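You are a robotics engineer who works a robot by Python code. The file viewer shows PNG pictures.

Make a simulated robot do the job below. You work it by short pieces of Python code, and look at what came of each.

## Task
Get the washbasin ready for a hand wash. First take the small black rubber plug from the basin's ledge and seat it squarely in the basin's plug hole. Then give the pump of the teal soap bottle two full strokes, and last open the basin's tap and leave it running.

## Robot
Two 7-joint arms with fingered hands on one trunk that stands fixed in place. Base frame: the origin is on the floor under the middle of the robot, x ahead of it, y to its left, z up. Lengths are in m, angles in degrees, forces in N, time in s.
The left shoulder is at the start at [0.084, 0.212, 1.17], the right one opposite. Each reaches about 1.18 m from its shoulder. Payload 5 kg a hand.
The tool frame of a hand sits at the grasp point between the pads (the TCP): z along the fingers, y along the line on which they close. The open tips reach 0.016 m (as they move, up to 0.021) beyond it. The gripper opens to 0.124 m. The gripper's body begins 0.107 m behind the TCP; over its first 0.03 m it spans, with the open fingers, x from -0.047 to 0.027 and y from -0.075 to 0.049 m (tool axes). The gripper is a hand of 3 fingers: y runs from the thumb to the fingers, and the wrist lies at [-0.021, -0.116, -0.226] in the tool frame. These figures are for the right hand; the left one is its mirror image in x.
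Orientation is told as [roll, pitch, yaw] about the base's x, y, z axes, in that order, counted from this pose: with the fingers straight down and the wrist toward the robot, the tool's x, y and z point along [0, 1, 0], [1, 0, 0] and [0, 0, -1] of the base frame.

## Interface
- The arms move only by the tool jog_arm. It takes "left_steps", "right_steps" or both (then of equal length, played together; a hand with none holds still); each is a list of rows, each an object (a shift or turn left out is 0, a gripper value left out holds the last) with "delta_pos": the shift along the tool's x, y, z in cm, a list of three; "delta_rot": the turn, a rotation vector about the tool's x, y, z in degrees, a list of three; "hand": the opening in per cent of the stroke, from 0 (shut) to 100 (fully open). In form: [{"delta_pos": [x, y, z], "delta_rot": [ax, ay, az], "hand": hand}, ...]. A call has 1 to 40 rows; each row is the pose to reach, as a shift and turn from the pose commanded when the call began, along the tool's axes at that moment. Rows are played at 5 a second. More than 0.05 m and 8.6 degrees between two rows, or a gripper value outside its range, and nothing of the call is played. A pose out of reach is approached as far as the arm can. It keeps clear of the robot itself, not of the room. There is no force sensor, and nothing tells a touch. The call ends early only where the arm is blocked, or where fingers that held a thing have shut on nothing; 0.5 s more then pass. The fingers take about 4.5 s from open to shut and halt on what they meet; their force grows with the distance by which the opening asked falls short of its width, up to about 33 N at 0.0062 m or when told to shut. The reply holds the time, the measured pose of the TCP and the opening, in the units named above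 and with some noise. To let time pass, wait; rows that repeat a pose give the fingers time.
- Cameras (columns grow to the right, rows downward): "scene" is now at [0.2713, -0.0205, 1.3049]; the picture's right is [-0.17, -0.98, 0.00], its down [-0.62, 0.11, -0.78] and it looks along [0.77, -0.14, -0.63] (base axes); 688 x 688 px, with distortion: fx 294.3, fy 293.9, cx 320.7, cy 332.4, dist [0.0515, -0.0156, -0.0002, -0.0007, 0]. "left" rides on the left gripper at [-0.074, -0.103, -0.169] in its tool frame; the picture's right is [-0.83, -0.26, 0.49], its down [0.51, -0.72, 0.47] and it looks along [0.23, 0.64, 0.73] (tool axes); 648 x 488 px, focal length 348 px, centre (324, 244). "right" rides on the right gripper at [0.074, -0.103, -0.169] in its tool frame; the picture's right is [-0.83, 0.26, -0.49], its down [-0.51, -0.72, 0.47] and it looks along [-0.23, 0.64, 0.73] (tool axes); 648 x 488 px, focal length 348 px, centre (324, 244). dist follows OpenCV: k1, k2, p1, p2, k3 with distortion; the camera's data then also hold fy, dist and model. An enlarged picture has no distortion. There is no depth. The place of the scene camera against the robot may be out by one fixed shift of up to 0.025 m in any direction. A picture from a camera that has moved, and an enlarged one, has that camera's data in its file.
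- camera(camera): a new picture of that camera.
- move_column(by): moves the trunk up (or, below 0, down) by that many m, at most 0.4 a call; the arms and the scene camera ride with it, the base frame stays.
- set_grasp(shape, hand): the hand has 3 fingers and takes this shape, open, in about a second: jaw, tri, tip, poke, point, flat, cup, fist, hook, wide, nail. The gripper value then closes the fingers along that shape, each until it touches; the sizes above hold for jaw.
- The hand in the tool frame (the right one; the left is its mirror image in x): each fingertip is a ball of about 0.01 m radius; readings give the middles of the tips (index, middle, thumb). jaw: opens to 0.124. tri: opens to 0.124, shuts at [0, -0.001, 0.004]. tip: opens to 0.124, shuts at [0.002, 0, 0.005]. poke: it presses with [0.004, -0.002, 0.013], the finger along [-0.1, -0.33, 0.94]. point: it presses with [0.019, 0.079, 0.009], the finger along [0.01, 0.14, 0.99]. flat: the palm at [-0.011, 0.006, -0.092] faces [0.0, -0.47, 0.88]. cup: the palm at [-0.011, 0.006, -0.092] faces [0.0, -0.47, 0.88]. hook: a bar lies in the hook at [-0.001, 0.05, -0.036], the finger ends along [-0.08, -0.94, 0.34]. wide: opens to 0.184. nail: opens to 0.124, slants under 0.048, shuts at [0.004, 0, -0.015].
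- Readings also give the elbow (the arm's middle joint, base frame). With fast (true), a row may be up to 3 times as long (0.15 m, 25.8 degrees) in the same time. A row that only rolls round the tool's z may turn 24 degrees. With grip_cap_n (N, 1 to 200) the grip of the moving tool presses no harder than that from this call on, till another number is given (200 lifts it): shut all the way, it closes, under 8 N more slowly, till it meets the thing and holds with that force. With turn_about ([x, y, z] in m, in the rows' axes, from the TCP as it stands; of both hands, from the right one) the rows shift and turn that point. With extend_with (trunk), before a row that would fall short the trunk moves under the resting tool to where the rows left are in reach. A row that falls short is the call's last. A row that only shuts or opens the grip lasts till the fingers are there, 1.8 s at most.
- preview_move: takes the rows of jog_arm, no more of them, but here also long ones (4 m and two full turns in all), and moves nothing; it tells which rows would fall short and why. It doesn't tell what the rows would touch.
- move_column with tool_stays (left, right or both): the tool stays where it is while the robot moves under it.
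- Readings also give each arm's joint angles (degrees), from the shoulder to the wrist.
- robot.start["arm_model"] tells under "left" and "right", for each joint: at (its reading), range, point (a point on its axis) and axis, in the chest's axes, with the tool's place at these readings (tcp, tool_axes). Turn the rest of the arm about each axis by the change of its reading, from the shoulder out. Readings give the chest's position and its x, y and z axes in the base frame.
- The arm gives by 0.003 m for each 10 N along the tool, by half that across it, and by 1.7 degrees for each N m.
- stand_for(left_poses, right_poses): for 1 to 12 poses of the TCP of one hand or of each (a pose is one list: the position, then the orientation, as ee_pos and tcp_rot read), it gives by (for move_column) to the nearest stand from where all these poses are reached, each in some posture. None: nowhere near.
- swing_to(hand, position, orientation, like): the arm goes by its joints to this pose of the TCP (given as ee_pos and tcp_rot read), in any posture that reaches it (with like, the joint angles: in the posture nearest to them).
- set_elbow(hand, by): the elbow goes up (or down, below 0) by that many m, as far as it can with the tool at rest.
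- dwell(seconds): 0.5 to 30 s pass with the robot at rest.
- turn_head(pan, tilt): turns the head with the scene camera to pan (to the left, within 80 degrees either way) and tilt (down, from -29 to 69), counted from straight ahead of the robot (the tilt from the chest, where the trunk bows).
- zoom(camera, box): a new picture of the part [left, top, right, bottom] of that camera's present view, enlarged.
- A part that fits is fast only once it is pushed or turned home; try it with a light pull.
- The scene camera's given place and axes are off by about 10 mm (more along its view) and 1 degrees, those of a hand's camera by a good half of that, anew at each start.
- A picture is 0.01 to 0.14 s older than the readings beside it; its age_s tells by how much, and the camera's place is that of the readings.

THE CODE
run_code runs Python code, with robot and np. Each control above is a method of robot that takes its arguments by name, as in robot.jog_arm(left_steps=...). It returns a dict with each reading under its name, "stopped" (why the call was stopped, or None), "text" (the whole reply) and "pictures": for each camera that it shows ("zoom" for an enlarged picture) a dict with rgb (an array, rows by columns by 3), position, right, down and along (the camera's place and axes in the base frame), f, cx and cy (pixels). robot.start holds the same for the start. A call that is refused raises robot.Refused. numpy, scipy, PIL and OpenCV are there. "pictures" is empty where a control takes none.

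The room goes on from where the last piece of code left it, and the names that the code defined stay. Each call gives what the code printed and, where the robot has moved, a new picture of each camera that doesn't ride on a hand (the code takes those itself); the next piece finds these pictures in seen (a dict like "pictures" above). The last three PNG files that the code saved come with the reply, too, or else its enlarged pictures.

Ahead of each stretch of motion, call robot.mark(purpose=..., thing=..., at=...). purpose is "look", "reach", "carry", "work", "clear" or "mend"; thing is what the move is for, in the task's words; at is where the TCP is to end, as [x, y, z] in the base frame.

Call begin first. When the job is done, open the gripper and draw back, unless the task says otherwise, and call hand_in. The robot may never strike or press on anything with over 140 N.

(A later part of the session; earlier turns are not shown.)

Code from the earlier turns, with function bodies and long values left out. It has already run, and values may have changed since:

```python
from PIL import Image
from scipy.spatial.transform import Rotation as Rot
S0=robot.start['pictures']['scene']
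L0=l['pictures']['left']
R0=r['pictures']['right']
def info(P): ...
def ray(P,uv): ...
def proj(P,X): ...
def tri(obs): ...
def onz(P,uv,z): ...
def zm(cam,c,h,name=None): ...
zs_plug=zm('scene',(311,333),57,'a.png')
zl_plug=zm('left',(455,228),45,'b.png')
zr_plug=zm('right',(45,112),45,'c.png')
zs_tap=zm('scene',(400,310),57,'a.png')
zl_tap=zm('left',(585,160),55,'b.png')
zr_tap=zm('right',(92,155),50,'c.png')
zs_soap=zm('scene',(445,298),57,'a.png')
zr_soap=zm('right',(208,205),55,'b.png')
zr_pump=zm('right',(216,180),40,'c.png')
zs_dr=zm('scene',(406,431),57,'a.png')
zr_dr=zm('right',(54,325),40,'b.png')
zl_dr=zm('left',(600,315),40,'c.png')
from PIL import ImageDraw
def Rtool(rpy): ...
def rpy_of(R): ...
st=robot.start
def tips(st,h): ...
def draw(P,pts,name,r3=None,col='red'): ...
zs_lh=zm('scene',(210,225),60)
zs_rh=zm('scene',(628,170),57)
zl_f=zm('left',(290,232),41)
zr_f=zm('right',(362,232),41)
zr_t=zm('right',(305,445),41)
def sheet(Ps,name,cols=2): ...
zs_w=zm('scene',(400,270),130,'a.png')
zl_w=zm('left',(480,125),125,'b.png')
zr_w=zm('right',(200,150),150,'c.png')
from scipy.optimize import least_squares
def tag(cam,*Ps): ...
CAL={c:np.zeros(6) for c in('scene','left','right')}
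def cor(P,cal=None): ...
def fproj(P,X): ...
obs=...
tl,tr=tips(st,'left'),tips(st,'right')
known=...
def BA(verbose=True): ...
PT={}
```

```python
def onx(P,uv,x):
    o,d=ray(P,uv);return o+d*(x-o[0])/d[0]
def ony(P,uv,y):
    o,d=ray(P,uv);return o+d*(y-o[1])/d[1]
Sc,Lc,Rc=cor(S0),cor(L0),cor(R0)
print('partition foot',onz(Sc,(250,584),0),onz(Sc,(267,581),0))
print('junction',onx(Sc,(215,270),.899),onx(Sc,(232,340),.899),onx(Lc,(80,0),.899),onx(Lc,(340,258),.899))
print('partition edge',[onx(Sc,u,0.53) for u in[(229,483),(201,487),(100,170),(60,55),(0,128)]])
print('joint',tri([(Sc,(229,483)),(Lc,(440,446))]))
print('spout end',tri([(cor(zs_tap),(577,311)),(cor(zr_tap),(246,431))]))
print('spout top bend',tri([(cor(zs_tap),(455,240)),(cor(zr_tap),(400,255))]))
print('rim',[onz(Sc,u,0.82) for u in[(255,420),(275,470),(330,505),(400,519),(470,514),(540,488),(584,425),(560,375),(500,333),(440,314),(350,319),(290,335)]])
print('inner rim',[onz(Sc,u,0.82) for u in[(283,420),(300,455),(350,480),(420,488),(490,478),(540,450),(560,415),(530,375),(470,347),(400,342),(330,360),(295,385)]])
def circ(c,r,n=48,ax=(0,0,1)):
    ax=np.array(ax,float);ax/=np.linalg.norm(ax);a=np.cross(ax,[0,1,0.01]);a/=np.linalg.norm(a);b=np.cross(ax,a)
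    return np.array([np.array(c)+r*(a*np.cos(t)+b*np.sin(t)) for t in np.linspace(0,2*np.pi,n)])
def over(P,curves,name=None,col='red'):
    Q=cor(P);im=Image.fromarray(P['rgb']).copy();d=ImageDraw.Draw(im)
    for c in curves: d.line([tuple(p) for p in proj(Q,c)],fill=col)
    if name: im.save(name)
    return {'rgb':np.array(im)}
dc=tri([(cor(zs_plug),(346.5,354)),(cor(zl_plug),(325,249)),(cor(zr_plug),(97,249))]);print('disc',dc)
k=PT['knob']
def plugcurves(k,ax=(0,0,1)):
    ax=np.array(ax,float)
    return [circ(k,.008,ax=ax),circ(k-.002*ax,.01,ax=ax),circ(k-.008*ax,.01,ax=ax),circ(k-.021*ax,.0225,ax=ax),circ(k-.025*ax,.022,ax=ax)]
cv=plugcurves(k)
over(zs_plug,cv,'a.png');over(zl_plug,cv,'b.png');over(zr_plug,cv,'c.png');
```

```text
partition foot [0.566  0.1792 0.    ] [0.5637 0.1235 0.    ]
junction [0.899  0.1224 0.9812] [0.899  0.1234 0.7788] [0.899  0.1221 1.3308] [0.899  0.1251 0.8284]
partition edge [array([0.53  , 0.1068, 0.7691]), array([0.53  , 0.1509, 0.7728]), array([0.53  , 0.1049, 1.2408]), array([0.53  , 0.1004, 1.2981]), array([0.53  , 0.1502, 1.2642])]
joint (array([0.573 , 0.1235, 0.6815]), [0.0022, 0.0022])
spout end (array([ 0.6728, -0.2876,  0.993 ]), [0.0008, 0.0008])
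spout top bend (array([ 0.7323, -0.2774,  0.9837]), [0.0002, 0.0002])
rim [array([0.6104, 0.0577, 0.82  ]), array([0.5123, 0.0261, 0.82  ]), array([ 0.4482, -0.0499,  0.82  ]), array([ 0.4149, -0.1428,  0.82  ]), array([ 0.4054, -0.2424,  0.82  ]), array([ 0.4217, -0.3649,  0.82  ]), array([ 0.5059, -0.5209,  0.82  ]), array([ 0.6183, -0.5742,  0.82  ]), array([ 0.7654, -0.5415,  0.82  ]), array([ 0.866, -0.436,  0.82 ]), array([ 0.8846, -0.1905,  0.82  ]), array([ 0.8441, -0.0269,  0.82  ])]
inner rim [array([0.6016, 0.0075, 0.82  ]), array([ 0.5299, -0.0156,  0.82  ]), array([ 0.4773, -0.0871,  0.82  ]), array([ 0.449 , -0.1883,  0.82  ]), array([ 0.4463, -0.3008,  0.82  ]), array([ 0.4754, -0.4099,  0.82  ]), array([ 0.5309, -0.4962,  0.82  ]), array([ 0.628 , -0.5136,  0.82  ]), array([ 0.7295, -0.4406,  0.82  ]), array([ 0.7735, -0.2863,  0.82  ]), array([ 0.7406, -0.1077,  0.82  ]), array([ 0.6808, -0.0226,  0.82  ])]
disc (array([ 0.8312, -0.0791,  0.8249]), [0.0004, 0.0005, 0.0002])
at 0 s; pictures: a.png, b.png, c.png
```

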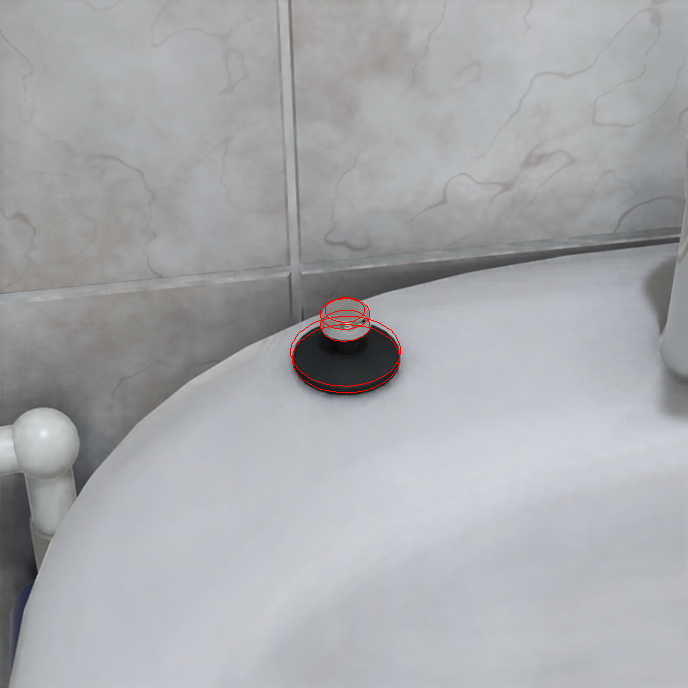

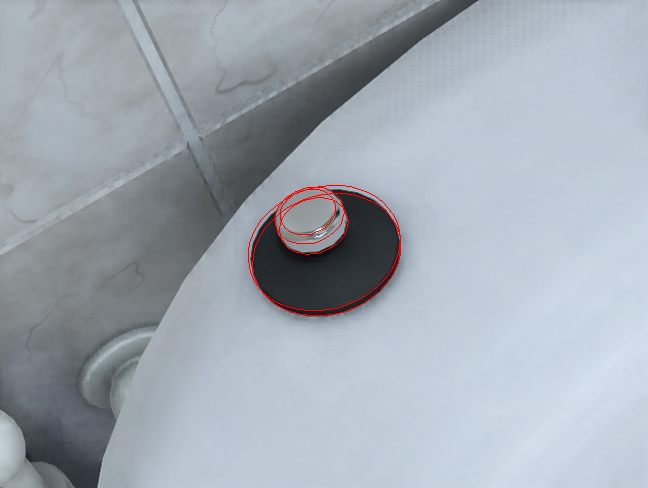

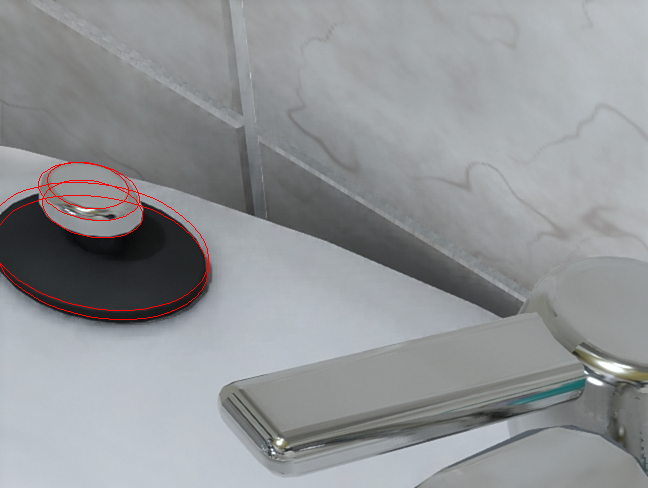

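```python
from scipy.interpolate import PchipInterpolator, CubicSpline
CMD={h:(np.array(st[h+'_ee_pos']),Rtool(st[h+'_tcp_rot'])) for h in('left','right')}
HAND={'left':100,'right':100}
LAST=st
def path(h,wps,vp=0.04,vr=7.0,n=None,ease=True,start=None):
    """wps: list of (pos,R or rpy,hand or None) -> list of absolute poses on a smooth curve"""
    p0,Rs=start or CMD[h];ps=[p0];rv=[np.zeros(3)];hs=[HAND[h]]
    for p,R,g in wps:
        R=np.array(R,float);R=Rtool(R) if R.shape==(3,) else R
        ps.append(np.array(p,float));rv.append(Rot.from_matrix(Rs.T@R).as_rotvec());hs.append(hs[-1] if g is None else g)
    ps=np.array(ps);rv=np.array(rv)
    d=np.maximum(np.linalg.norm(np.diff(ps,axis=0),axis=1)/vp,np.degrees(np.linalg.norm(np.diff(rv,axis=0),axis=1))/vr)+1e-6
    s=np.r_[0,np.cumsum(d)]
    f=PchipInterpolator(s,np.c_[ps,rv,hs])
    N=n or int(np.ceil(s[-1]*1.08))+(2 if ease else 0)
    w=np.ones(N)
    if ease and N>=5: w[[0,-1]]=0.35;w[[1,-2]]=0.72
    t=np.cumsum(w)/w.sum()*s[-1]
    return [(x[:3],Rs@Rot.from_rotvec(x[3:6]).as_matrix(),float(np.clip(x[6],0,100))) for x in f(t)]
def rows(h,poses,start=None):
    p0,Rs=start or CMD[h]
    return [{'delta_pos':[round(float(a),3) for a in Rs.T@(p-p0)*100],'delta_rot':[round(float(a),3) for a in Rot.from_matrix(Rs.T@R).as_rotvec(degrees=True)],**({} if g is None else {'hand':round(g,1)})} for p,R,g in poses]
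def show(r,h):
    print('t',r['time'],'stopped',r['stopped'],{k[len(h)+1:]:v for k,v in r.items() if k.startswith(h+'_')},'chest',r.get('chest position'))
def go(h,poses,**kw):
    global LAST
    r=robot.jog_arm(**{h+'_steps':rows(h,poses)},**kw);LAST=r
    if r['stopped']: CMD[h]=(np.array(r[h+'_ee_pos']),Rtool(r[h+'_tcp_rot']));print(r['text'])
    else: CMD[h]=(np.array(poses[-1][0]),poses[-1][1])
    if poses[-1][2] is not None: HAND[h]=poses[-1][2]
    show(r,h);print('cmd',CMD[h][0],rpy_of(CMD[h][1]),list(r['pictures']))
    return r
def prev(h,poses):
    r=robot.preview_move(**{h+'_steps':rows(h,poses)});print(r['text']);return r
AM=st['arm_model']
def fk(h,q,rd=None):
    rd=rd or LAST;m=AM[h];R=np.eye(3);t=np.zeros(3);pts=[];axs=[]
    for i in range(7):
        p=np.array(m['point'][i]);a=np.array(m['axis'][i]);a=a/np.linalg.norm(a)
        pts.append(R@p+t);axs.append(R@a)
        Q=Rot.from_rotvec(a*np.radians(q[i]-m['at'][i])).as_matrix()
        t=t+R@(p-Q@p);R=R@Q
    C=np.array(rd['chest axes']).T;c=np.array(rd['chest position'])
    return np.array(pts)@C.T+c,C@(R@np.array(m['tcp'])+t)+c,C@R@np.array(m['tool_axes']).T,np.array(axs)@C.T
print(fk('right',st['right_joint angles']))
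print(Rtool([0,-12,-10]))
pp=path('right',[([0.72,-0.22,1.11],[0,-8,-6],60),([0.815,-0.077,0.92],[0,-12,-10],36)])
print(len(pp));rr=prev('right',pp);print(rr.keys())
```

```text
(array([[ 0.0844, -0.128 ,  1.1704],
       [ 0.0844, -0.2117,  1.1704],
       [ 0.0844, -0.3553,  1.1696],
       [ 0.116 , -0.6902,  1.1851],
       [ 0.2414, -0.6614,  1.2537],
       [ 0.4786, -0.5313,  1.3841],
       [ 0.5118, -0.5313,  1.3402]]), array([ 0.5945, -0.51  ,  1.1587]), array([[ 0.0002,  1.    ,  0.0003],
       [ 1.    , -0.0001, -0.0003],
       [-0.0003,  0.0003, -1.    ]]), array([[ 0.    , -1.    ,  0.    ],
       [-0.9983,  0.    , -0.0586],
       [ 0.0003, -1.    , -0.0052],
       [-0.4797, -0.0047,  0.8775],
       [ 0.7899,  0.4332,  0.4342],
       [ 0.3486, -0.8995,  0.2633],
       [ 0.6021, -0.0003, -0.7985]]))
[[ 0.1736  0.9633  0.2048]
 [ 0.9848 -0.1699 -0.0361]
 [ 0.      0.2079 -0.9781]]
18
every row is in reach
right fingertips at the last pose, as now bent (base frame): [[0.888, -0.081, 0.931], [0.884, -0.105, 0.93], [0.748, -0.065, 0.903]]
dict_keys(['stopped', 'text', 'every row is in reach', 'right fingertips at the last pose, as now bent (base frame)', 'pictures'])
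at 0 s; pictures: scene
```

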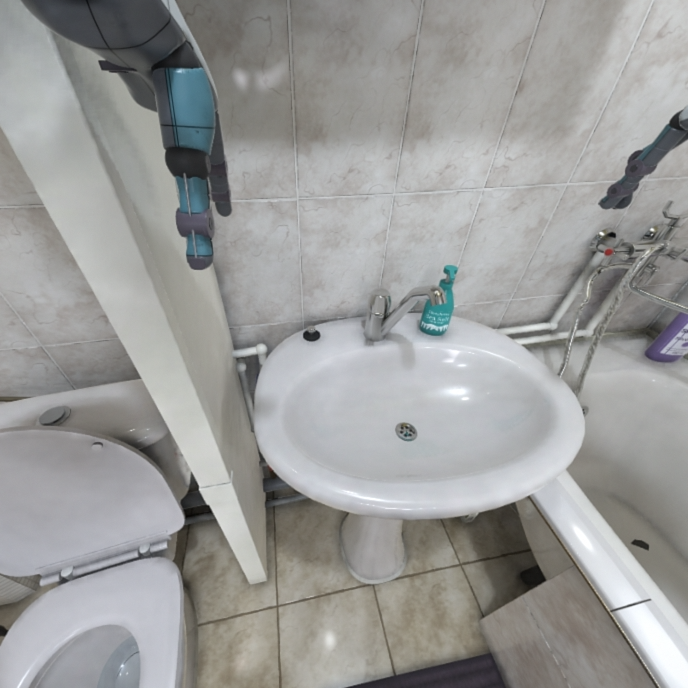

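```python
Q=cor(zs_rh)
print('finger joints (tool)',[Rtool(st['right_tcp_rot']).T@(ony(Q,u,-0.4915)-np.array(st['right_ee_pos'])) for u in[(262,467),(376,335),(686,30)]])
robot.mark(purpose='reach',thing='small black rubber plug',at=[0.832,-0.079,0.845])
r=robot.set_grasp(shape='tri',hand='right');show(r,'right')
pp=path('right',[([0.70,-0.27,1.11],[0,-3,0],55),([0.765,-0.14,1.02],[0,-5,-2],40),([0.815,-0.082,0.91],[0,-6,-5],34)])
print(len(pp));prev('right',pp)
r=go('right',pp)
R1=robot.camera(camera='right')['pictures']['right'];L1=robot.camera(camera='left')['pictures']['left'];tag('right',R1);tag('left',L1)
draw(cor(R1),np.vstack([tips(r,'right'),PT['knob']]),'a.png',0.01);Image.fromarray(L1['rgb']).save('b.png')
```

```text
finger joints (tool) [array([ 0.0189,  0.0651, -0.0133]), array([ 0.0189,  0.057 , -0.0426]), array([ 0.0189,  0.0333, -0.0994])]
t 0.9 stopped None {'ee_pos': [0.5936, -0.5105, 1.1582], 'tcp_rot': [0.0, 0.0, 0.1], 'opening': 0.1227, 'shape': 'tri', 'fingertips': [[0.0116, 0.0708, 0.0041], [-0.0116, 0.0725, 0.0053], [-0.0005, -0.0721, 0.0024]], 'joint angles': [35.2, 89.7, 25.3, 115.8, 86.1, -82.6, 25.9], 'elbow': [0.116, -0.6868, 1.1862]} chest [0.0674, -0.0, 1.1809]
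18
every row is in reach
right fingertips at the last pose, as now bent (base frame): [[0.889, -0.077, 0.914], [0.888, -0.101, 0.913], [0.746, -0.076, 0.901]]
t 5.0 stopped None {'ee_pos': [0.8161, -0.0828, 0.9112], 'tcp_rot': [0.2, -6.0, -5.3], 'opening': 0.0426, 'shape': 'tri', 'fingertips': [[0.0121, 0.0297, 0.0051], [-0.0122, 0.0312, 0.005], [-0.0006, -0.0319, 0.0028]], 'joint angles': [-43.6, 144.1, 65.6, 107.0, 51.1, -64.9, 90.7], 'elbow': [0.4818, -0.4665, 1.259]} chest [0.0676, -0.0002, 1.1804]
cmd [ 0.815 -0.082  0.91 ] [-0. -6. -5.] []
at 5 s; pictures: scene, a.png, b.png
```

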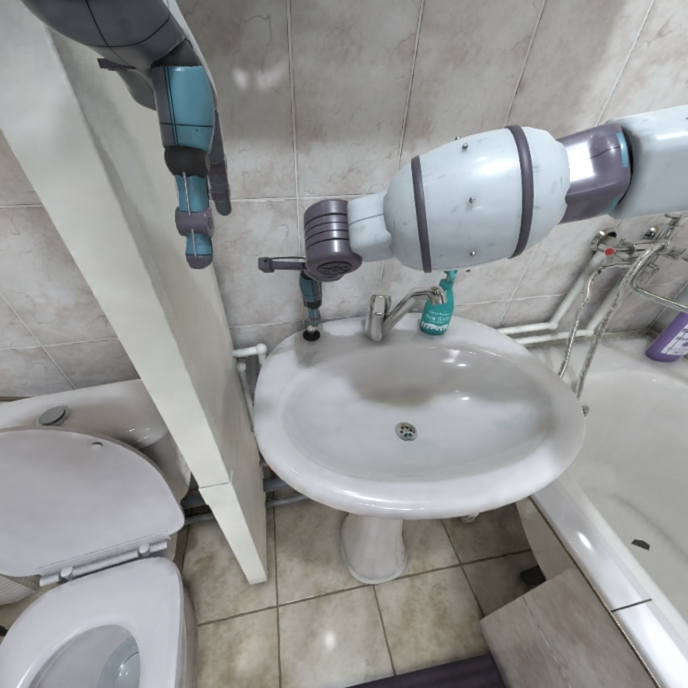

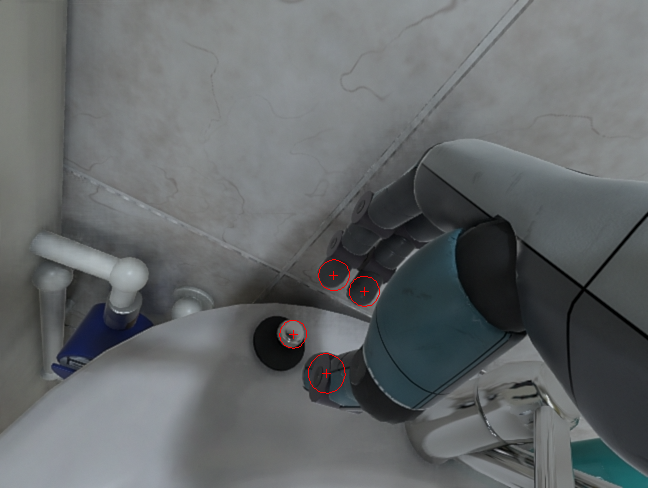

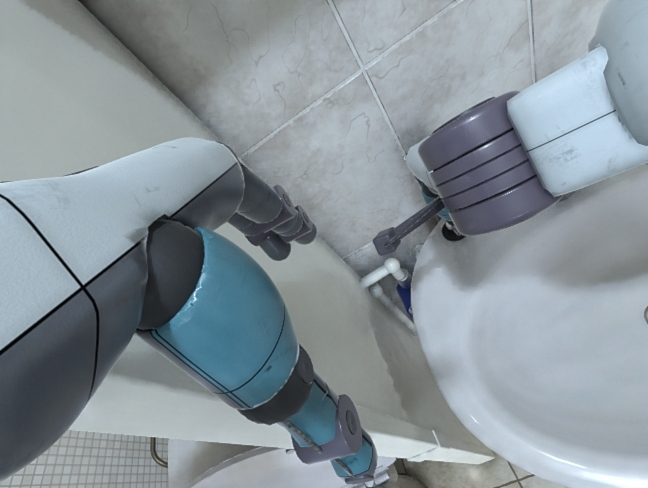

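```python
r1=r
zr1=zm('right',(305,320),62);tag('right',zr1)
draw(cor(zr1),np.vstack([tips(r,'right'),PT['knob'],PT['A0']]),'a.png',0.01)
zr1b=zm('right',(283,340),41);tag('right',zr1b);over(zr1b,plugcurves(PT['knob']),'b.png')
pts,_,_,_=fk('right',r['right_joint angles']);print(pts)
S1=seen['scene'];tag('scene',S1)
a,b=pts[5],pts[4];u=(b-a)/np.linalg.norm(b-a)
draw(cor(S1),np.array([a+u*t for t in(0.17,0.22,0.26)]),'c.png',0.075)
def segd(p,a,b):
    t=np.clip((p-a)@(b-a)/((b-a)@(b-a)),0,1);return np.linalg.norm(a+t*(b-a)-p),t*np.linalg.norm(b-a)
for sp in([0.673,-0.288,1.0],[0.685,-0.285,1.015],[0.732,-0.277,0.99]):
    print(segd(np.array(sp),a,b),segd(np.array(sp),a+[.017,0,-.065],b+[.01,0,-.04]))
```

```text
[[ 0.0846 -0.1282  1.1698]
 [ 0.0846 -0.2119  1.1698]
 [ 0.1972 -0.2961  1.199 ]
 [ 0.4821 -0.4659  1.2574]
 [ 0.567  -0.3544  1.2172]
 [ 0.6764 -0.0911  1.123 ]
 [ 0.7138 -0.0943  1.0828]]
(np.float64(0.1887189595146226), np.float64(0.13534730349012533)) (np.float64(0.13967452511402695), np.float64(0.15185130781495498))
(np.float64(0.17792101414523748), np.float64(0.13304993624993422)) (np.float64(0.12985582422611955), np.float64(0.1505712194735364))
(np.float64(0.21248412581047255), np.float64(0.10107713927958832)) (np.float64(0.1645484331275052), np.float64(0.11669601265801821))
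at 5 s; pictures: a.png, b.png, c.png
```

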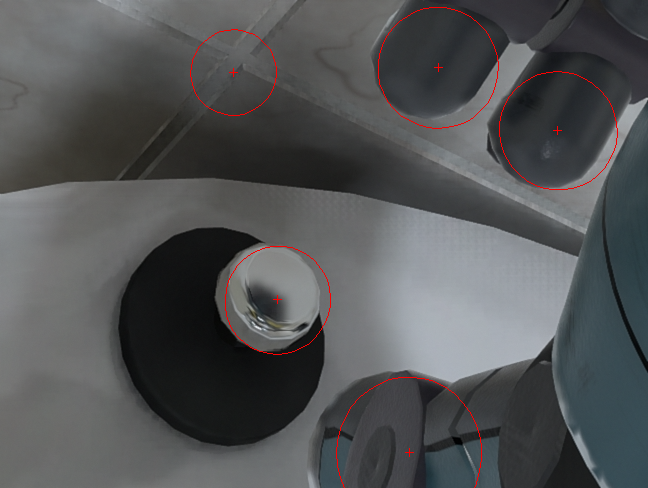

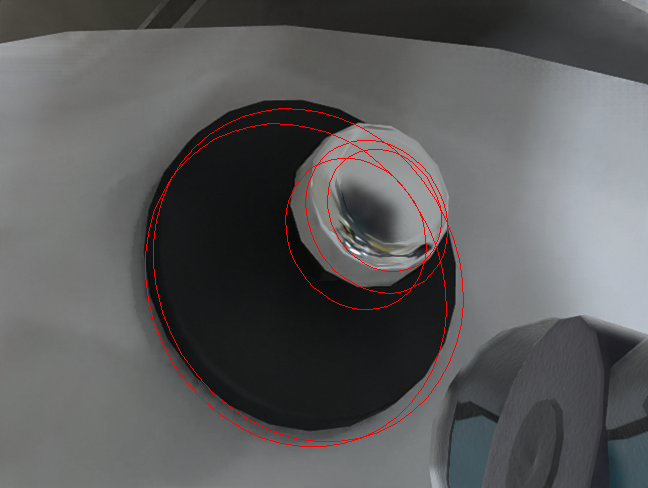

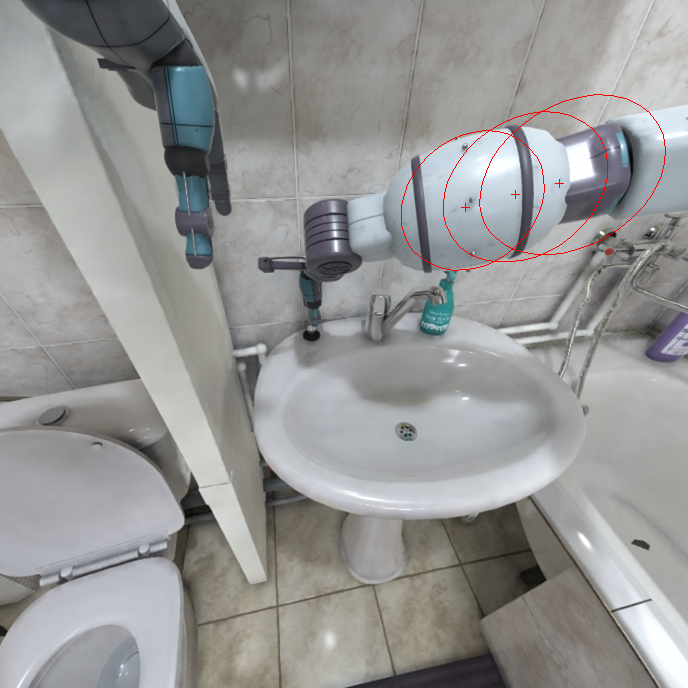

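```python
print(proj(cor(zr1b),PT['knob']))
obs['knob'].append((zr1b,tuple(proj(cor(zr1b),PT['knob'])[0]+[2,-19.5]),0.0005))
obs['A0'].append((zr1,(235,61),0.001))
t1=tips(r1,'right')
known+=[(zr1,(434,58),t1[0],.0007),(zr1,(553,129),t1[1],.0007)]
BA()
over(zr1b,plugcurves(PT['knob']),'b.png')
zr1c=zm('right',(365,240),70);tag('right',zr1c);Image.fromarray(zr1c['rgb']).save('a.png')
```

```text
[[385.1527 209.2803]]
knob scene [-0.1 -0.1]; knob left [0.  0.1]; knob right [ 0.1 -0.1]; knob right [-0.   0.1]; A0 scene [0.1 0.9]; A0 left [ 0.1 -0.6]; A0 right [-0.2 -0.3]; A0 right [-0.1  0.4]; A1 scene [ 0.1 -0.2]; A1 left [-0.2  0. ]; B1 scene [0.1 0.1]; B0 right [ 0.2 -0.8]; C1 scene [ 0.1 -0.2]; C1 right [-0.3  0.1]; C0 right [0.2 0.2]; D0 scene [0.  0.3]; D0 right [0.1 0.2]; D1 scene [-0.4 -0. ]; pump scene [0. 0.]; pump right [ 0. -0.]; nozzle scene [-0.1 -0.1]; nozzle right [-0.   0.1]; captop scene [ 0.5 -0.6]; captop left [-0.2  1.2]; captop right [0.1 0. ]; levertip scene [-0.9 -0.1]; levertip left [ 0.3 -0.5]; levertip right [-0.1  0.4]; drain scene [-0.2 -0.2]; drain right [0.  0.3]; known scene [0.3 1.3]; known scene [-1.3 -0.3]; known scene [ 1.5 -0.2]; known scene [-0.3  0.1]; known left [ 0.4 -0.5]; known left [-0.3  0.6]; known right [-0.5 -0.4]; known right [-0.8 -0.6]; known right [ 1.  -1.8]; known right [0.3 1.2]; known right [ 0.5 -0.2]; 
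scene [-0.0612 -0.0448 -0.2272] [-17.0355  14.7223  13.5709] sd [0.215  0.1978 0.1148] [2.2654 2.0948 1.3135]
left [ 0.2621 -0.1087 -0.355 ] [0.4688 0.4306 0.3909] sd [0.2105 0.1953 0.2098] [1.2872 1.3089 2.112 ]
right [ 0.1146 -0.4596 -0.2726] [-3.4637 -0.9896 -0.1655] sd [0.2523 0.1827 0.1133] [0.9644 1.232  1.5216]
knob [ 0.8352 -0.0793  0.8459] [1.5 0.9 2.1]
A0 [ 0.9022 -0.0666  0.8176] [2.  1.  2.5]
A1 [ 0.9019 -0.0668  1.1212] [2.4 0.9 1.4]
B1 [ 0.901  -0.2669  1.1215] [2.4 1.4 1.4]
B0 [ 0.9008 -0.2671  0.8137] [2.1 1.3 3.5]
C1 [ 0.9016 -0.468   1.1212] [2.  1.3 1.3]
C0 [ 0.9011 -0.4679  0.8177] [2.  1.7 2.7]
D0 [ 0.9015 -0.6699  0.8187] [2.5 2.7 2.5]
D1 [ 0.9002 -0.6713  1.1217] [3.  3.  1.5]
pump [ 0.8049 -0.382   0.9918] [1.5 1.1 1.4]
nozzle [ 0.764  -0.3633  0.9891] [1.4 1.  1.4]
captop [ 0.8143 -0.2356  0.9422] [1.4 1.1 1.6]
levertip [ 0.7388 -0.2043  0.9347] [1.3 1.1 1.5]
drain [ 0.6132 -0.2573  0.6991] [1.5 1.3 2.4]
at 5 s; pictures: b.png, a.png
```

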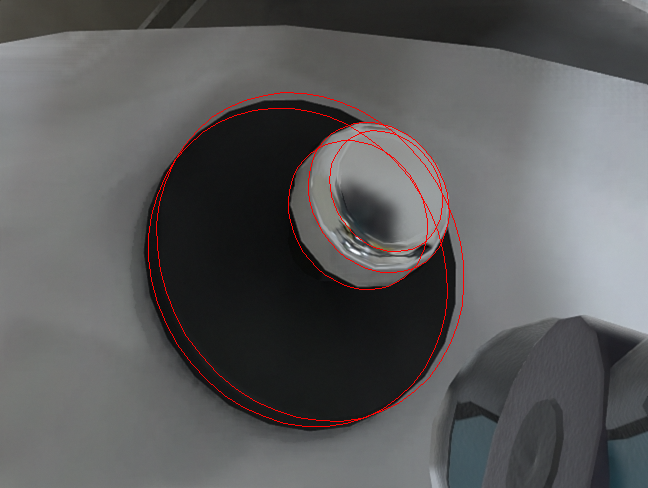

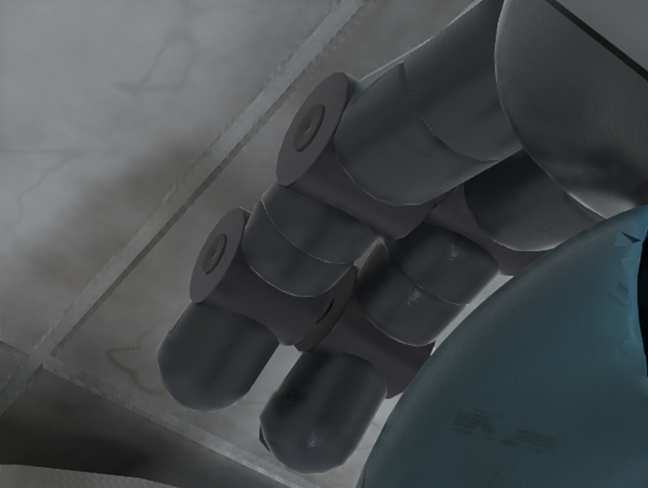

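```python
robot.mark(purpose='reach',thing='small black rubber plug',at=[0.8335,-0.079,0.8445])
pp=path('right',[([0.829,-0.0795,0.872],[0,-6,-5],31),([0.8333,-0.0788,0.8442],[0,-6,-5],28)],n=6)
r=go('right',pp);r2=r
zr2=zm('right',(340,325),70);tag('right',zr2)
draw(cor(zr2),np.vstack([tips(r,'right')]),'a.png',0.01)
over(zr2,plugcurves(PT['knob']),'b.png')
zs2=zm('scene',(311,325),57,'c.png');tag('scene',zs2)
print(tips(r,'right'))
```

```text
t 6.8 stopped None {'ee_pos': [0.8339, -0.08, 0.8448], 'tcp_rot': [0.2, -6.1, -5.3], 'opening': 0.0329, 'shape': 'tri', 'fingertips': [[0.0121, 0.0271, 0.005], [-0.0119, 0.0271, 0.0051], [0.0008, -0.0286, 0.0042]], 'joint angles': [-48.9, 146.3, 64.0, 102.5, 45.9, -61.7, 93.0], 'elbow': [0.4931, -0.4477, 1.2221]} chest [0.0667, -0.001, 1.1801]
cmd [ 0.8333 -0.0788  0.8442] [-0. -6. -5.] []
[[ 0.8624 -0.0705  0.8428]
 [ 0.8602 -0.0944  0.8426]
 [ 0.8061 -0.0766  0.8376]]
at 7 s; pictures: scene, a.png, b.png, c.png
```

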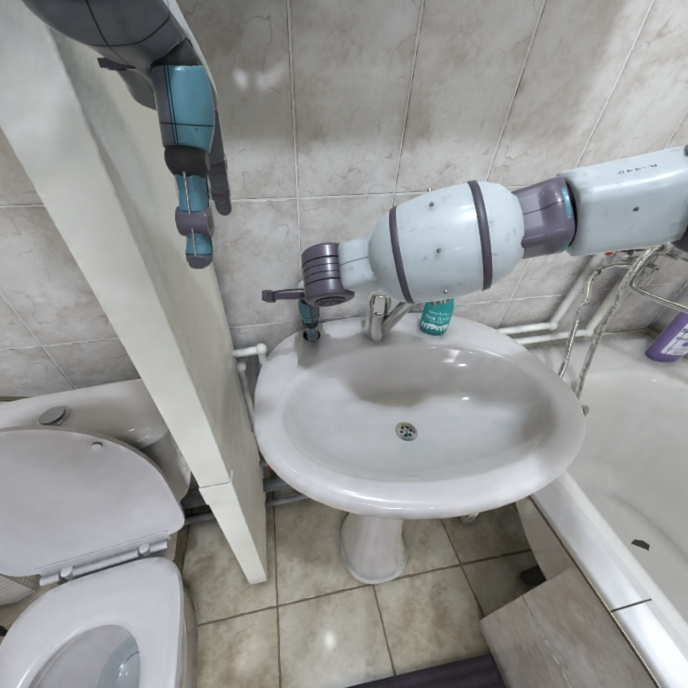

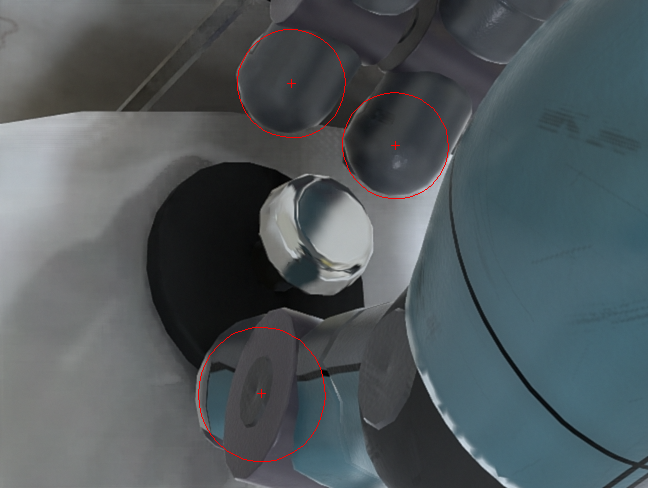

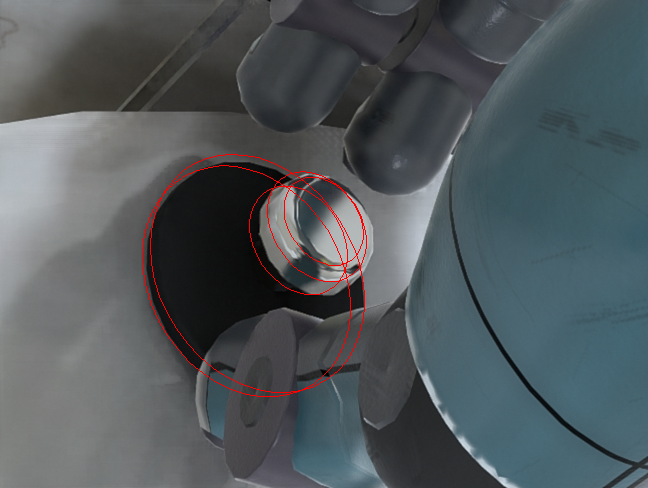

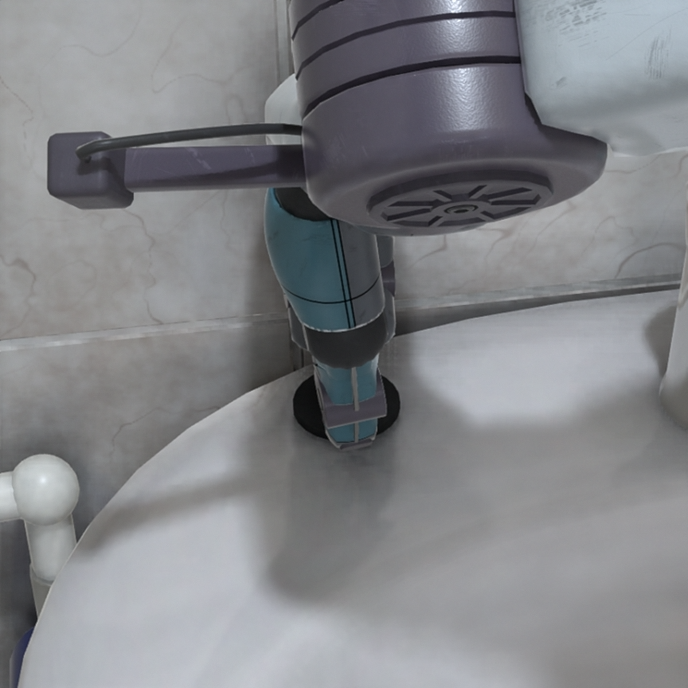

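```python
p,R=CMD['right']
r=go('right',[(p,R,0)],grip_cap_n=12);r3=r
zr3=zm('right',(340,325),70);tag('right',zr3)
draw(cor(zr3),np.vstack([tips(r,'right')]),'a.png',0.01)
over(zr3,plugcurves(PT['knob']),'b.png')
print(tips(r,'right'));print(r['text'])
```

```text
t 8.4 stopped None {'ee_pos': [0.834, -0.0799, 0.8447], 'tcp_rot': [0.2, -6.0, -5.3], 'opening': 0.0116, 'shape': 'tri', 'fingertips': [[0.0119, 0.0164, 0.0048], [-0.0122, 0.0162, 0.0042], [0.0, -0.0151, 0.0036]], 'joint angles': [-48.9, 146.3, 64.0, 102.5, 46.0, -61.7, 92.9], 'elbow': [0.4931, -0.4477, 1.2221]} chest [0.0669, -0.001, 1.18]
cmd [ 0.8333 -0.0788  0.8442] [-0. -6. -5.] []
[[ 0.8518 -0.0696  0.8417]
 [ 0.8494 -0.0936  0.8422]
 [ 0.8194 -0.0785  0.8395]]
time: 8.4
left_ee_pos: [0.5996, 0.0569, 1.177]
left_tcp_rot: [-0.1, 0.0, 0.0]
left_opening: 0.124
left_shape: jaw
left_fingertips: [[-0.0091, 0.0711, 0.0047], [0.0163, 0.0703, 0.0048], [0.0003, -0.0724, 0.0024]]
left_joint angles: [127.3, 38.1, -61.7, 126.2, 73.8, -109.9, 79.1]
left_elbow: [0.4771, 0.4825, 1.2234]
right_ee_pos: [0.834, -0.0799, 0.8447]
right_tcp_rot: [0.2, -6.0, -5.3]
right_opening: 0.0116
right_shape: tri
right_fingertips: [[0.0119, 0.0164, 0.0048], [-0.0122, 0.0162, 0.0042], [0.0, -0.0151, 0.0036]]
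right_joint angles: [-48.9, 146.3, 64.0, 102.5, 46.0, -61.7, 92.9]
right_elbow: [0.4931, -0.4477, 1.2221]
right joints allow a turn about the tool's z of: [10.0, -50.0]
trunk travel left (down, up): [-0.364, 0.2]
chest position: [0.0669, -0.001, 1.18]
chest axes: [[0.849, 0.0, -0.5283], [0.0, 1.0, 0.0], [0.5283, 0.0, 0.849]]
head pan, tilt: [-10.1, 38.8]
at 8 s; pictures: scene, a.png, b.png
```

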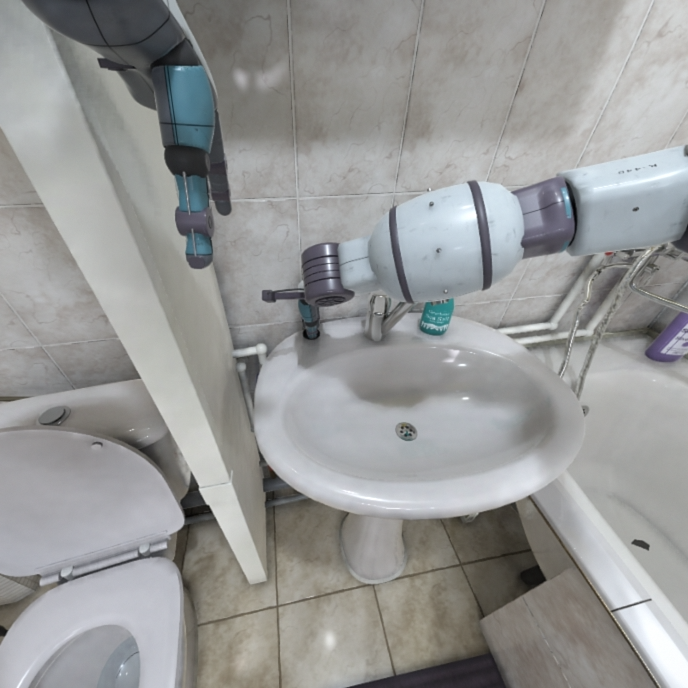

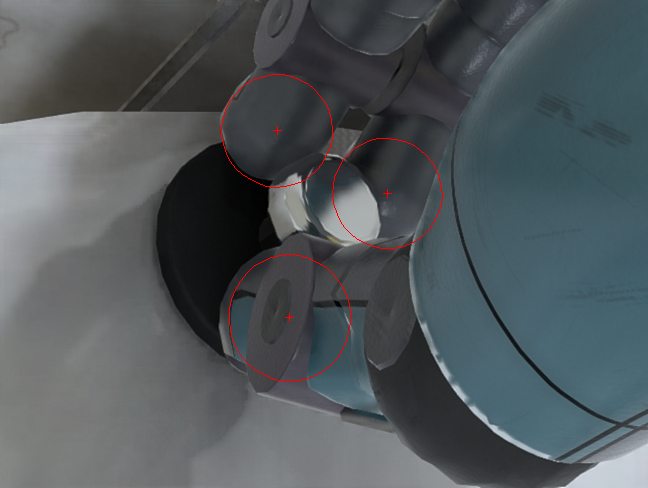

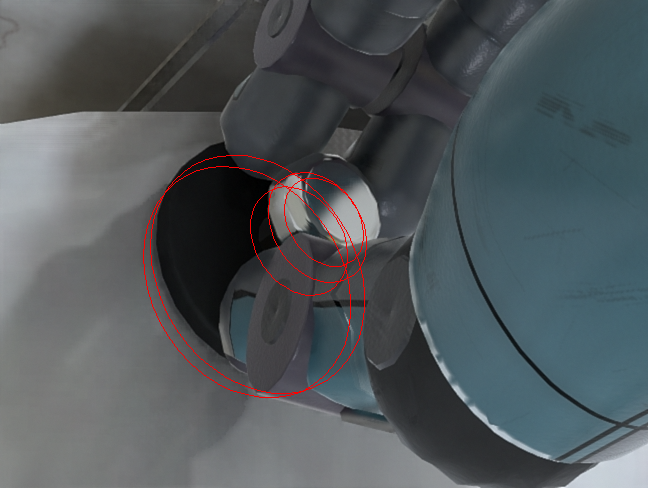

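```python
robot.mark(purpose='carry',thing='small black rubber plug',at=[0.611,-0.258,0.724])
pp=path('right',[([0.828,-0.079,0.875],[0,-6,-5],0),([0.72,-0.10,0.89],[0,-6,3],0),([0.63,-0.185,0.855],[0,-6,20],0),([0.608,-0.255,0.775],[0,-6,30],0)],vp=0.03)
print(len(pp));pv=prev('right',pp)
if 'every row is in reach' in pv['text']:
    r=go('right',pp);r4=r
    zr4=zm('right',(315,330),70);tag('right',zr4)
    over(zr4,[circ(PT['drain'],.024)],'a.png')
    zs4=zm('scene',(408,415),57);tag('scene',zs4);over(zs4,[circ(PT['drain'],.024)],'b.png')
    R4=robot.camera(camera='right')['pictures']['right'];tag('right',R4);Image.fromarray(R4['rgb']).save('c.png')
```

```text
16
every row is in reach
right fingertips at the last pose, as now bent (base frame): [[0.618, -0.236, 0.772], [0.63, -0.257, 0.773], [0.597, -0.262, 0.769]]
t 12.3 stopped None {'ee_pos': [0.6103, -0.2528, 0.7757], 'tcp_rot': [-0.2, -6.0, 29.8], 'opening': 0.0119, 'shape': 'tri', 'fingertips': [[0.0117, 0.0153, 0.0045], [-0.013, 0.0165, 0.0037], [-0.0009, -0.015, 0.0034]], 'joint angles': [-44.0, 108.8, 47.1, 127.6, 35.2, -30.9, 56.7], 'elbow': [0.265, -0.6564, 1.1872]} chest [0.0669, -0.001, 1.1806]
cmd [ 0.608 -0.255  0.775] [ 0. -6. 30.] []
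at 12 s; pictures: scene, a.png, b.png, c.png
```

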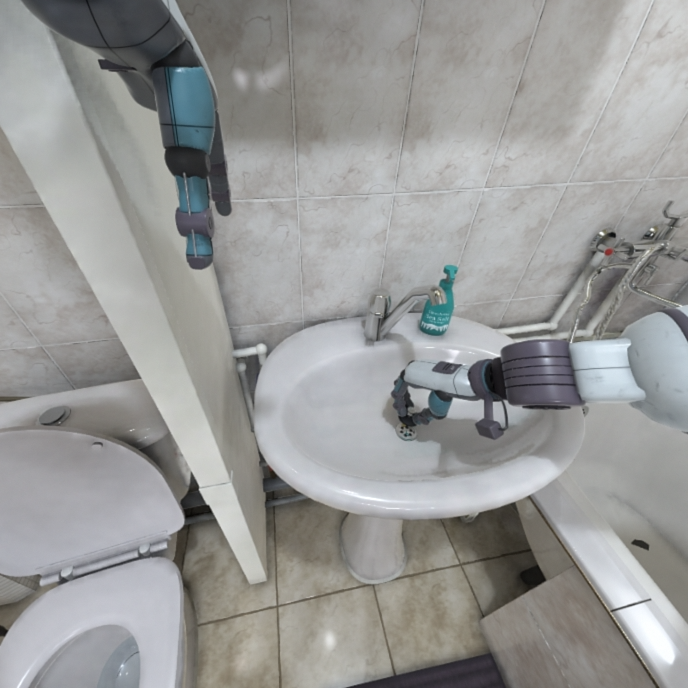

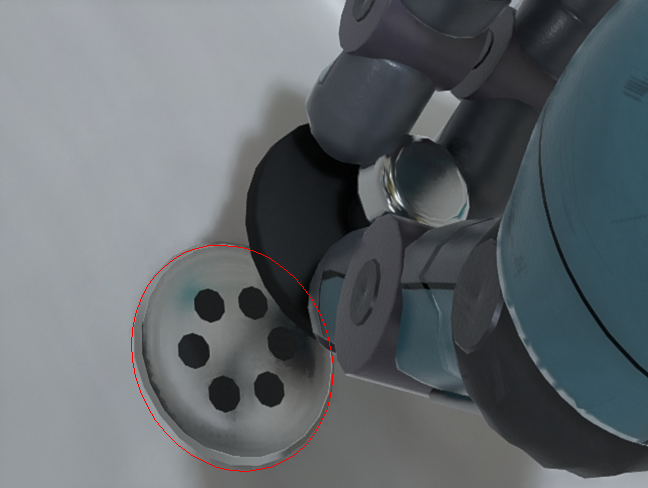

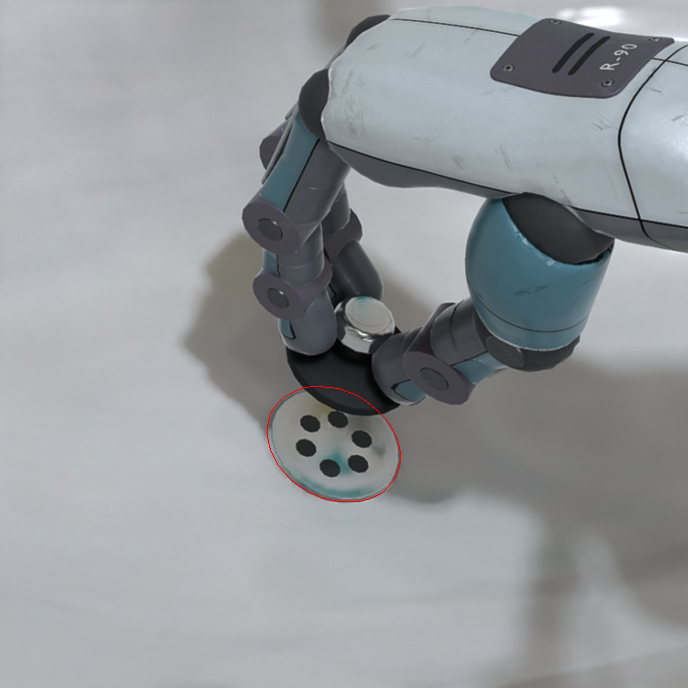

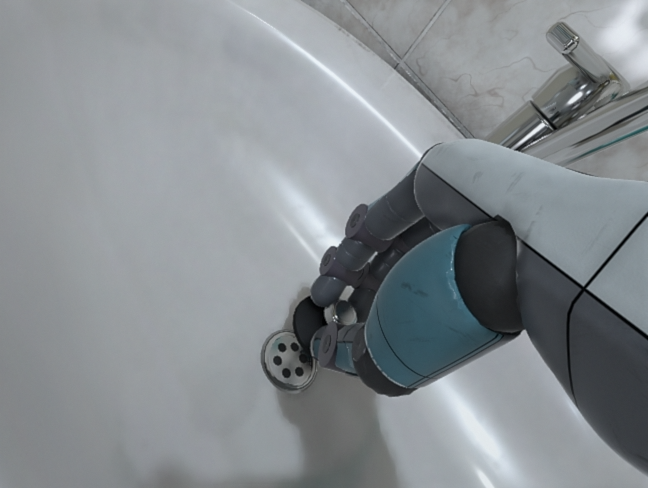

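```python
obs['drain']+=[(zr4,(238.3,347),0.0005),(zs4,(333.7,443.2))]
zr4t=zm('right',(580,75),65,'c.png');tag('right',zr4t)
BA(False)
hr=[(209,304),(252,302),(283,343),(269,389),(224,393),(193,351)]
hs=[(310,423),(337,419),(361,438),(358,464),(330,468),(306,447)]
h0=[(137,225),(192,202),(238,223),(230,268),(174,292),(127,271)]
for P,hh in((zr4,hr),(zs4,hs),(zr_dr,h0)):
    X=np.array([onz(cor(P),u,PT['drain'][2]) for u in hh]);c=X.mean(0);print(c,np.linalg.norm(X-c,axis=1),np.degrees(np.arctan2((X-c)[:,1],(X-c)[:,0])).round())
def crop(P,box,name,k=3):
    im=Image.fromarray(P['rgb']).crop(box);im=im.resize((im.width*k,im.height*k),Image.BICUBIC);im.save(name)
crop(zr4,(220,100,500,380),'a.png');crop(zs4,(260,270,440,450),'b.png',4)
```

```text
scene [ 0.0482 -0.0742 -0.2202] [-16.9452  15.4972  13.6982] sd [0.1803 0.1915 0.1035] [2.1578 1.9398 1.2775]
left [ 0.2497 -0.1629 -0.3651] [0.6991 0.3844 0.2028] sd [0.2094 0.1884 0.2066] [1.276  1.3036 2.1025]
right [ 0.2206 -0.5141 -0.2647] [-3.2657 -0.5514 -0.544 ] sd [0.2208 0.1506 0.1065] [0.8495 1.1354 1.4417]
knob [ 0.8344 -0.0788  0.8471] [1.1 0.7 1.5]
A0 [ 0.9013 -0.0662  0.8191] [1.6 0.8 1.9]
A1 [ 0.9009 -0.0665  1.1219] [2.1 0.9 1.1]
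B1 [ 0.9002 -0.2664  1.1222] [2.2 1.2 1.2]
B0 [ 0.9001 -0.2665  0.8153] [1.8 1.1 3.1]
C1 [ 0.9011 -0.4674  1.1219] [1.8 1.2 1.1]
C0 [ 0.9005 -0.4671  0.8191] [1.7 1.4 2.2]
D0 [ 0.9011 -0.6685  0.82  ] [2.1 2.3 2.1]
D1 [ 0.8996 -0.6702  1.1224] [2.7 2.8 1.3]
pump [ 0.8047 -0.3815  0.9924] [1.4 0.9 1.3]
nozzle [ 0.7638 -0.3628  0.9896] [1.3 0.8 1.2]
captop [ 0.8139 -0.2351  0.943 ] [1.3 0.9 1.4]
levertip [ 0.7384 -0.2038  0.9355] [1.2 0.9 1.3]
drain [ 0.6132 -0.2567  0.7004] [1.3 0.7 1.6]
[ 0.6136 -0.2566  0.7004] [0.0109 0.0108 0.011  0.0109 0.0107 0.0109] [  89.   31.  -30.  -90. -150.  151.]
[ 0.6131 -0.2566  0.7004] [0.0108 0.0107 0.0108 0.0111 0.0109 0.0106] [  30.  -29.  -89. -151.  151.   89.]
[ 0.6134 -0.2567  0.7004] [0.0108 0.0108 0.0108 0.0109 0.0108 0.0108] [  89.   30.  -30.  -90. -150.  150.]
at 12 s; pictures: c.png, a.png, b.png
```

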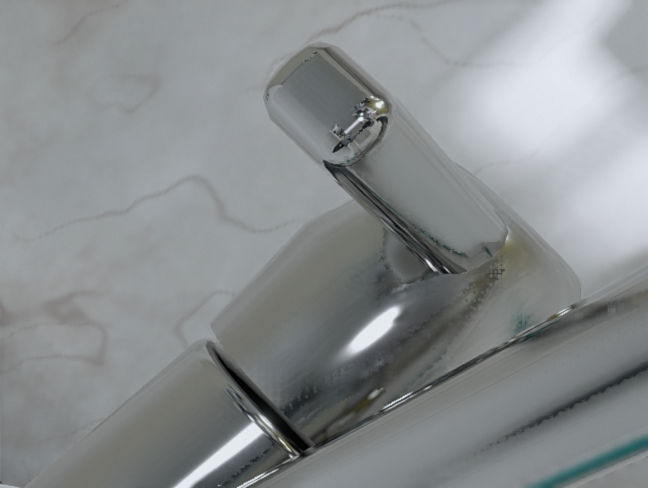

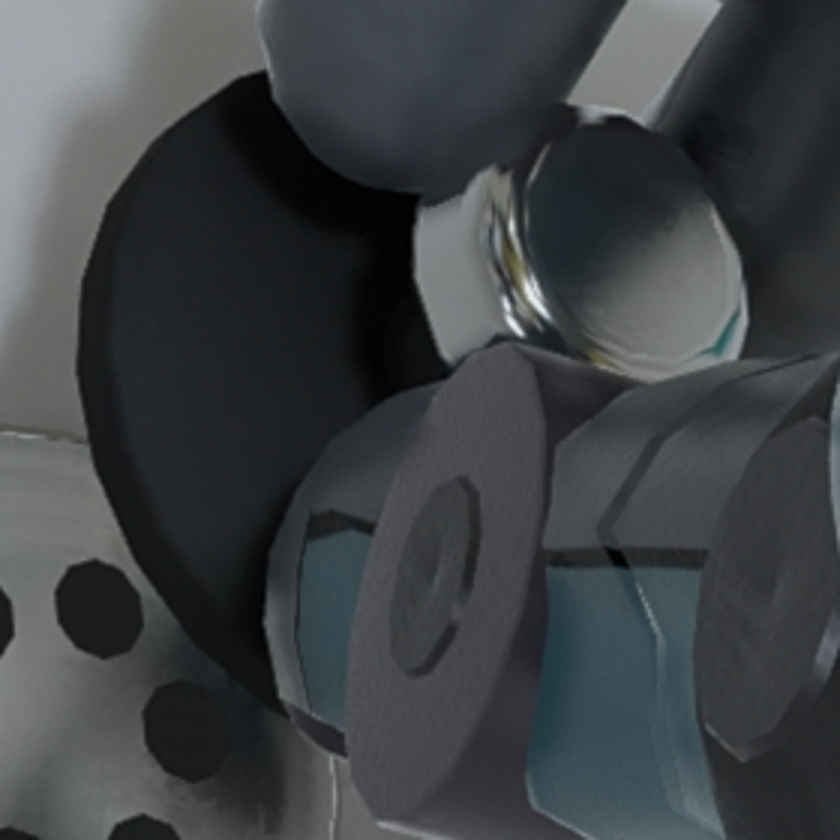

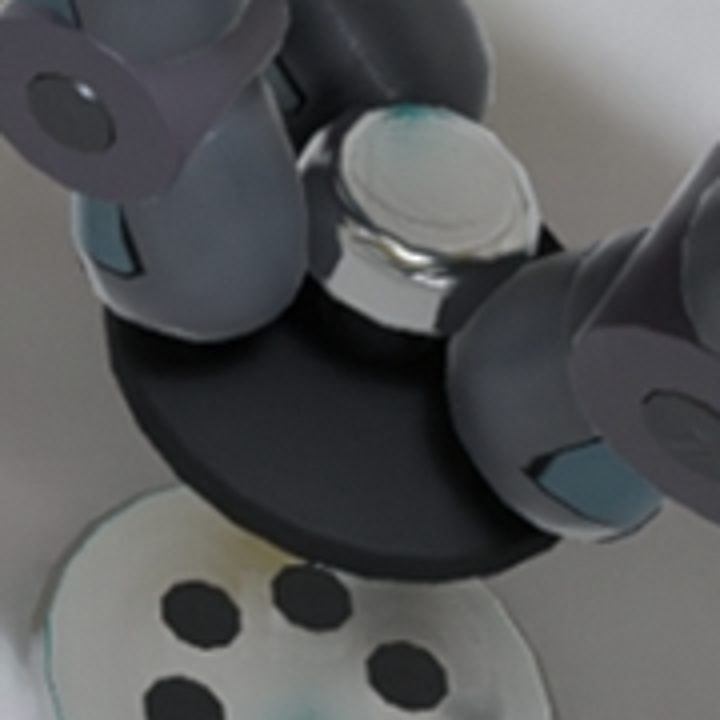

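```python
def sdist(P,curves,pts):
    Q=cor(P);uv=proj(Q,np.vstack(curves)).astype(np.float64)
    from scipy.spatial import ConvexHull
    E=ConvexHull(uv).equations
    z=(curves[0][0]-Q['position'])@Q['along']
    return (np.array(pts)@E[:,:2].T+E[:,2]).max(1)*z/Q['f']*1000
def model(k,ax,sh):
    rk,hk,rd,h1,h2,rd2=sh
    return [circ(k,rk-.0018,ax=ax),circ(k-.0018*ax,rk,ax=ax),circ(k-hk*ax,rk,ax=ax)],[circ(k-h1*ax,rd,ax=ax),circ(k-h2*ax,rd2,ax=ax)]
D0=[(zr1b,[(290,200),(303,165),(330,135),(365,123),(400,127),(432,155),(448,200),(443,240),(415,275),(375,288),(335,280),(300,245)],[(146,255),(155,200),(180,150),(225,112),(290,99),(345,110),(455,290),(440,350),(400,400),(320,430),(250,418),(190,370),(155,310)]),
(zr2,[(260,225),(272,190),(305,174),(335,178),(362,200),(373,235),(365,270),(338,293),(305,293),(275,270)],[(147,255),(155,205),(180,177),(225,162),(265,167),(155,300),(175,340),(195,365)]),
(zl_plug,[(276,220),(290,195),(315,188),(340,200),(347,222),(335,244),(308,253),(285,244)],[(251,260),(262,228),(275,302),(315,316),(365,302),(395,268),(400,240),(380,203),(345,190)]),
(zr_plug,[(40,195),(52,168),(85,164),(120,175),(142,210),(125,233),(90,236),(55,222)],[(10,282),(55,310),(120,322),(175,313),(205,280),(198,243),(165,212),(20,200)]),
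(zs_plug,[(321,322),(328,304),(345,299),(365,306),(370,325),(360,338),(345,340),(328,336)],[(293,358),(305,383),(345,394),(385,385),(400,358),(388,334),(306,334)])]
def f0(x):
    out=[]
    for i,(P,a,b) in enumerate(D0):
        Q=cor(P);off=x[9+2*i]*Q['right']+x[10+2*i]*Q['down']
        A,B=model(x[:3]+off,np.array([0,0,1.]),x[3:9]);out+=[sdist(P,A,a),sdist(P,B,b),x[9+2*i:11+2*i]*500]
    return np.r_[np.concatenate(out),(x[7]-x[6]-0.004)*500,(x[8]-x[5])*200]
s0=least_squares(f0,np.r_[PT['knob'],.01,.008,.022,.021,.025,.022,np.zeros(10)],x_scale=.001);SH=s0.x[3:9];print(s0.x,np.std(s0.fun))
c3=lambda L:[(220+u/3,100+v/3) for u,v in L];c4=lambda L:[(260+u/4,270+v/4) for u,v in L]
D1=[(zr4,c3([(416,220),(415,275),(445,360),(580,104),(630,117),(690,165),(738,245),(748,320),(735,360)]),c3([(245,75),(170,125),(108,205),(82,290),(78,370),(97,470),(135,560),(205,650),(280,712)])),
(zs4,c4([(298,160),(330,120),(400,103),(465,117),(520,165),(541,225),(335,298),(385,325),(435,334)]),c4([(106,320),(110,360),(140,432),(190,490),(260,540),(350,573),(430,582),(500,571),(552,545),(560,248)]))]
def fitplug(D1,k0):
    def f1(x):
        ax=np.r_[x[3:5],1];ax/=np.linalg.norm(ax);out=[]
        for i,(P,a,b) in enumerate(D1):
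            Q=cor(P);off=x[5+2*i]*Q['right']+x[6+2*i]*Q['down']
            A,B=model(x[:3]+off,ax,SH);out+=[sdist(P,A,a),sdist(P,B,b),x[5+2*i:7+2*i]*300]
        return np.concatenate(out)
    s=least_squares(f1,np.r_[k0,0,0,np.zeros(2*len(D1))],x_scale=.001);ax=np.r_[s.x[3:5],1];ax/=np.linalg.norm(ax)
    print(s.x,np.std(s.fun),'tilt',np.degrees(np.arccos(ax[2])));return s.x[:3],ax
k4,ax4=fitplug(D1,[.61,-.253,.777])
R4m=Rtool(r4['right_tcp_rot']);p4=np.array(r4['right_ee_pos'])
bot_t=R4m.T@(k4-SH[4]*ax4-p4);ax_t=R4m.T@ax4;print('bottom',k4-SH[4]*ax4,bot_t,ax_t)
A,B=model(k4,ax4,SH);over(zr4,A+B,'a.png');over(zs4,A+B,'b.png');
```

```text
[ 0.8336 -0.0789  0.8478  0.01    0.0072  0.0221  0.0226  0.0257  0.0217
 -0.0005 -0.0004  0.0005 -0.0002 -0.0002 -0.0001  0.0004  0.0004  0.0001
  0.0006] 0.23804862746929567
[ 0.6126 -0.2527  0.7784 -0.0025 -0.029   0.0002 -0.0003  0.0003  0.0003] 0.10923139515932559 tilt 1.665303774776593
bottom [ 0.6126 -0.252   0.7527] [-0.0004  0.      0.0231] [-0.0273  0.088  -0.9957]
at 12 s; pictures: a.png, b.png
```

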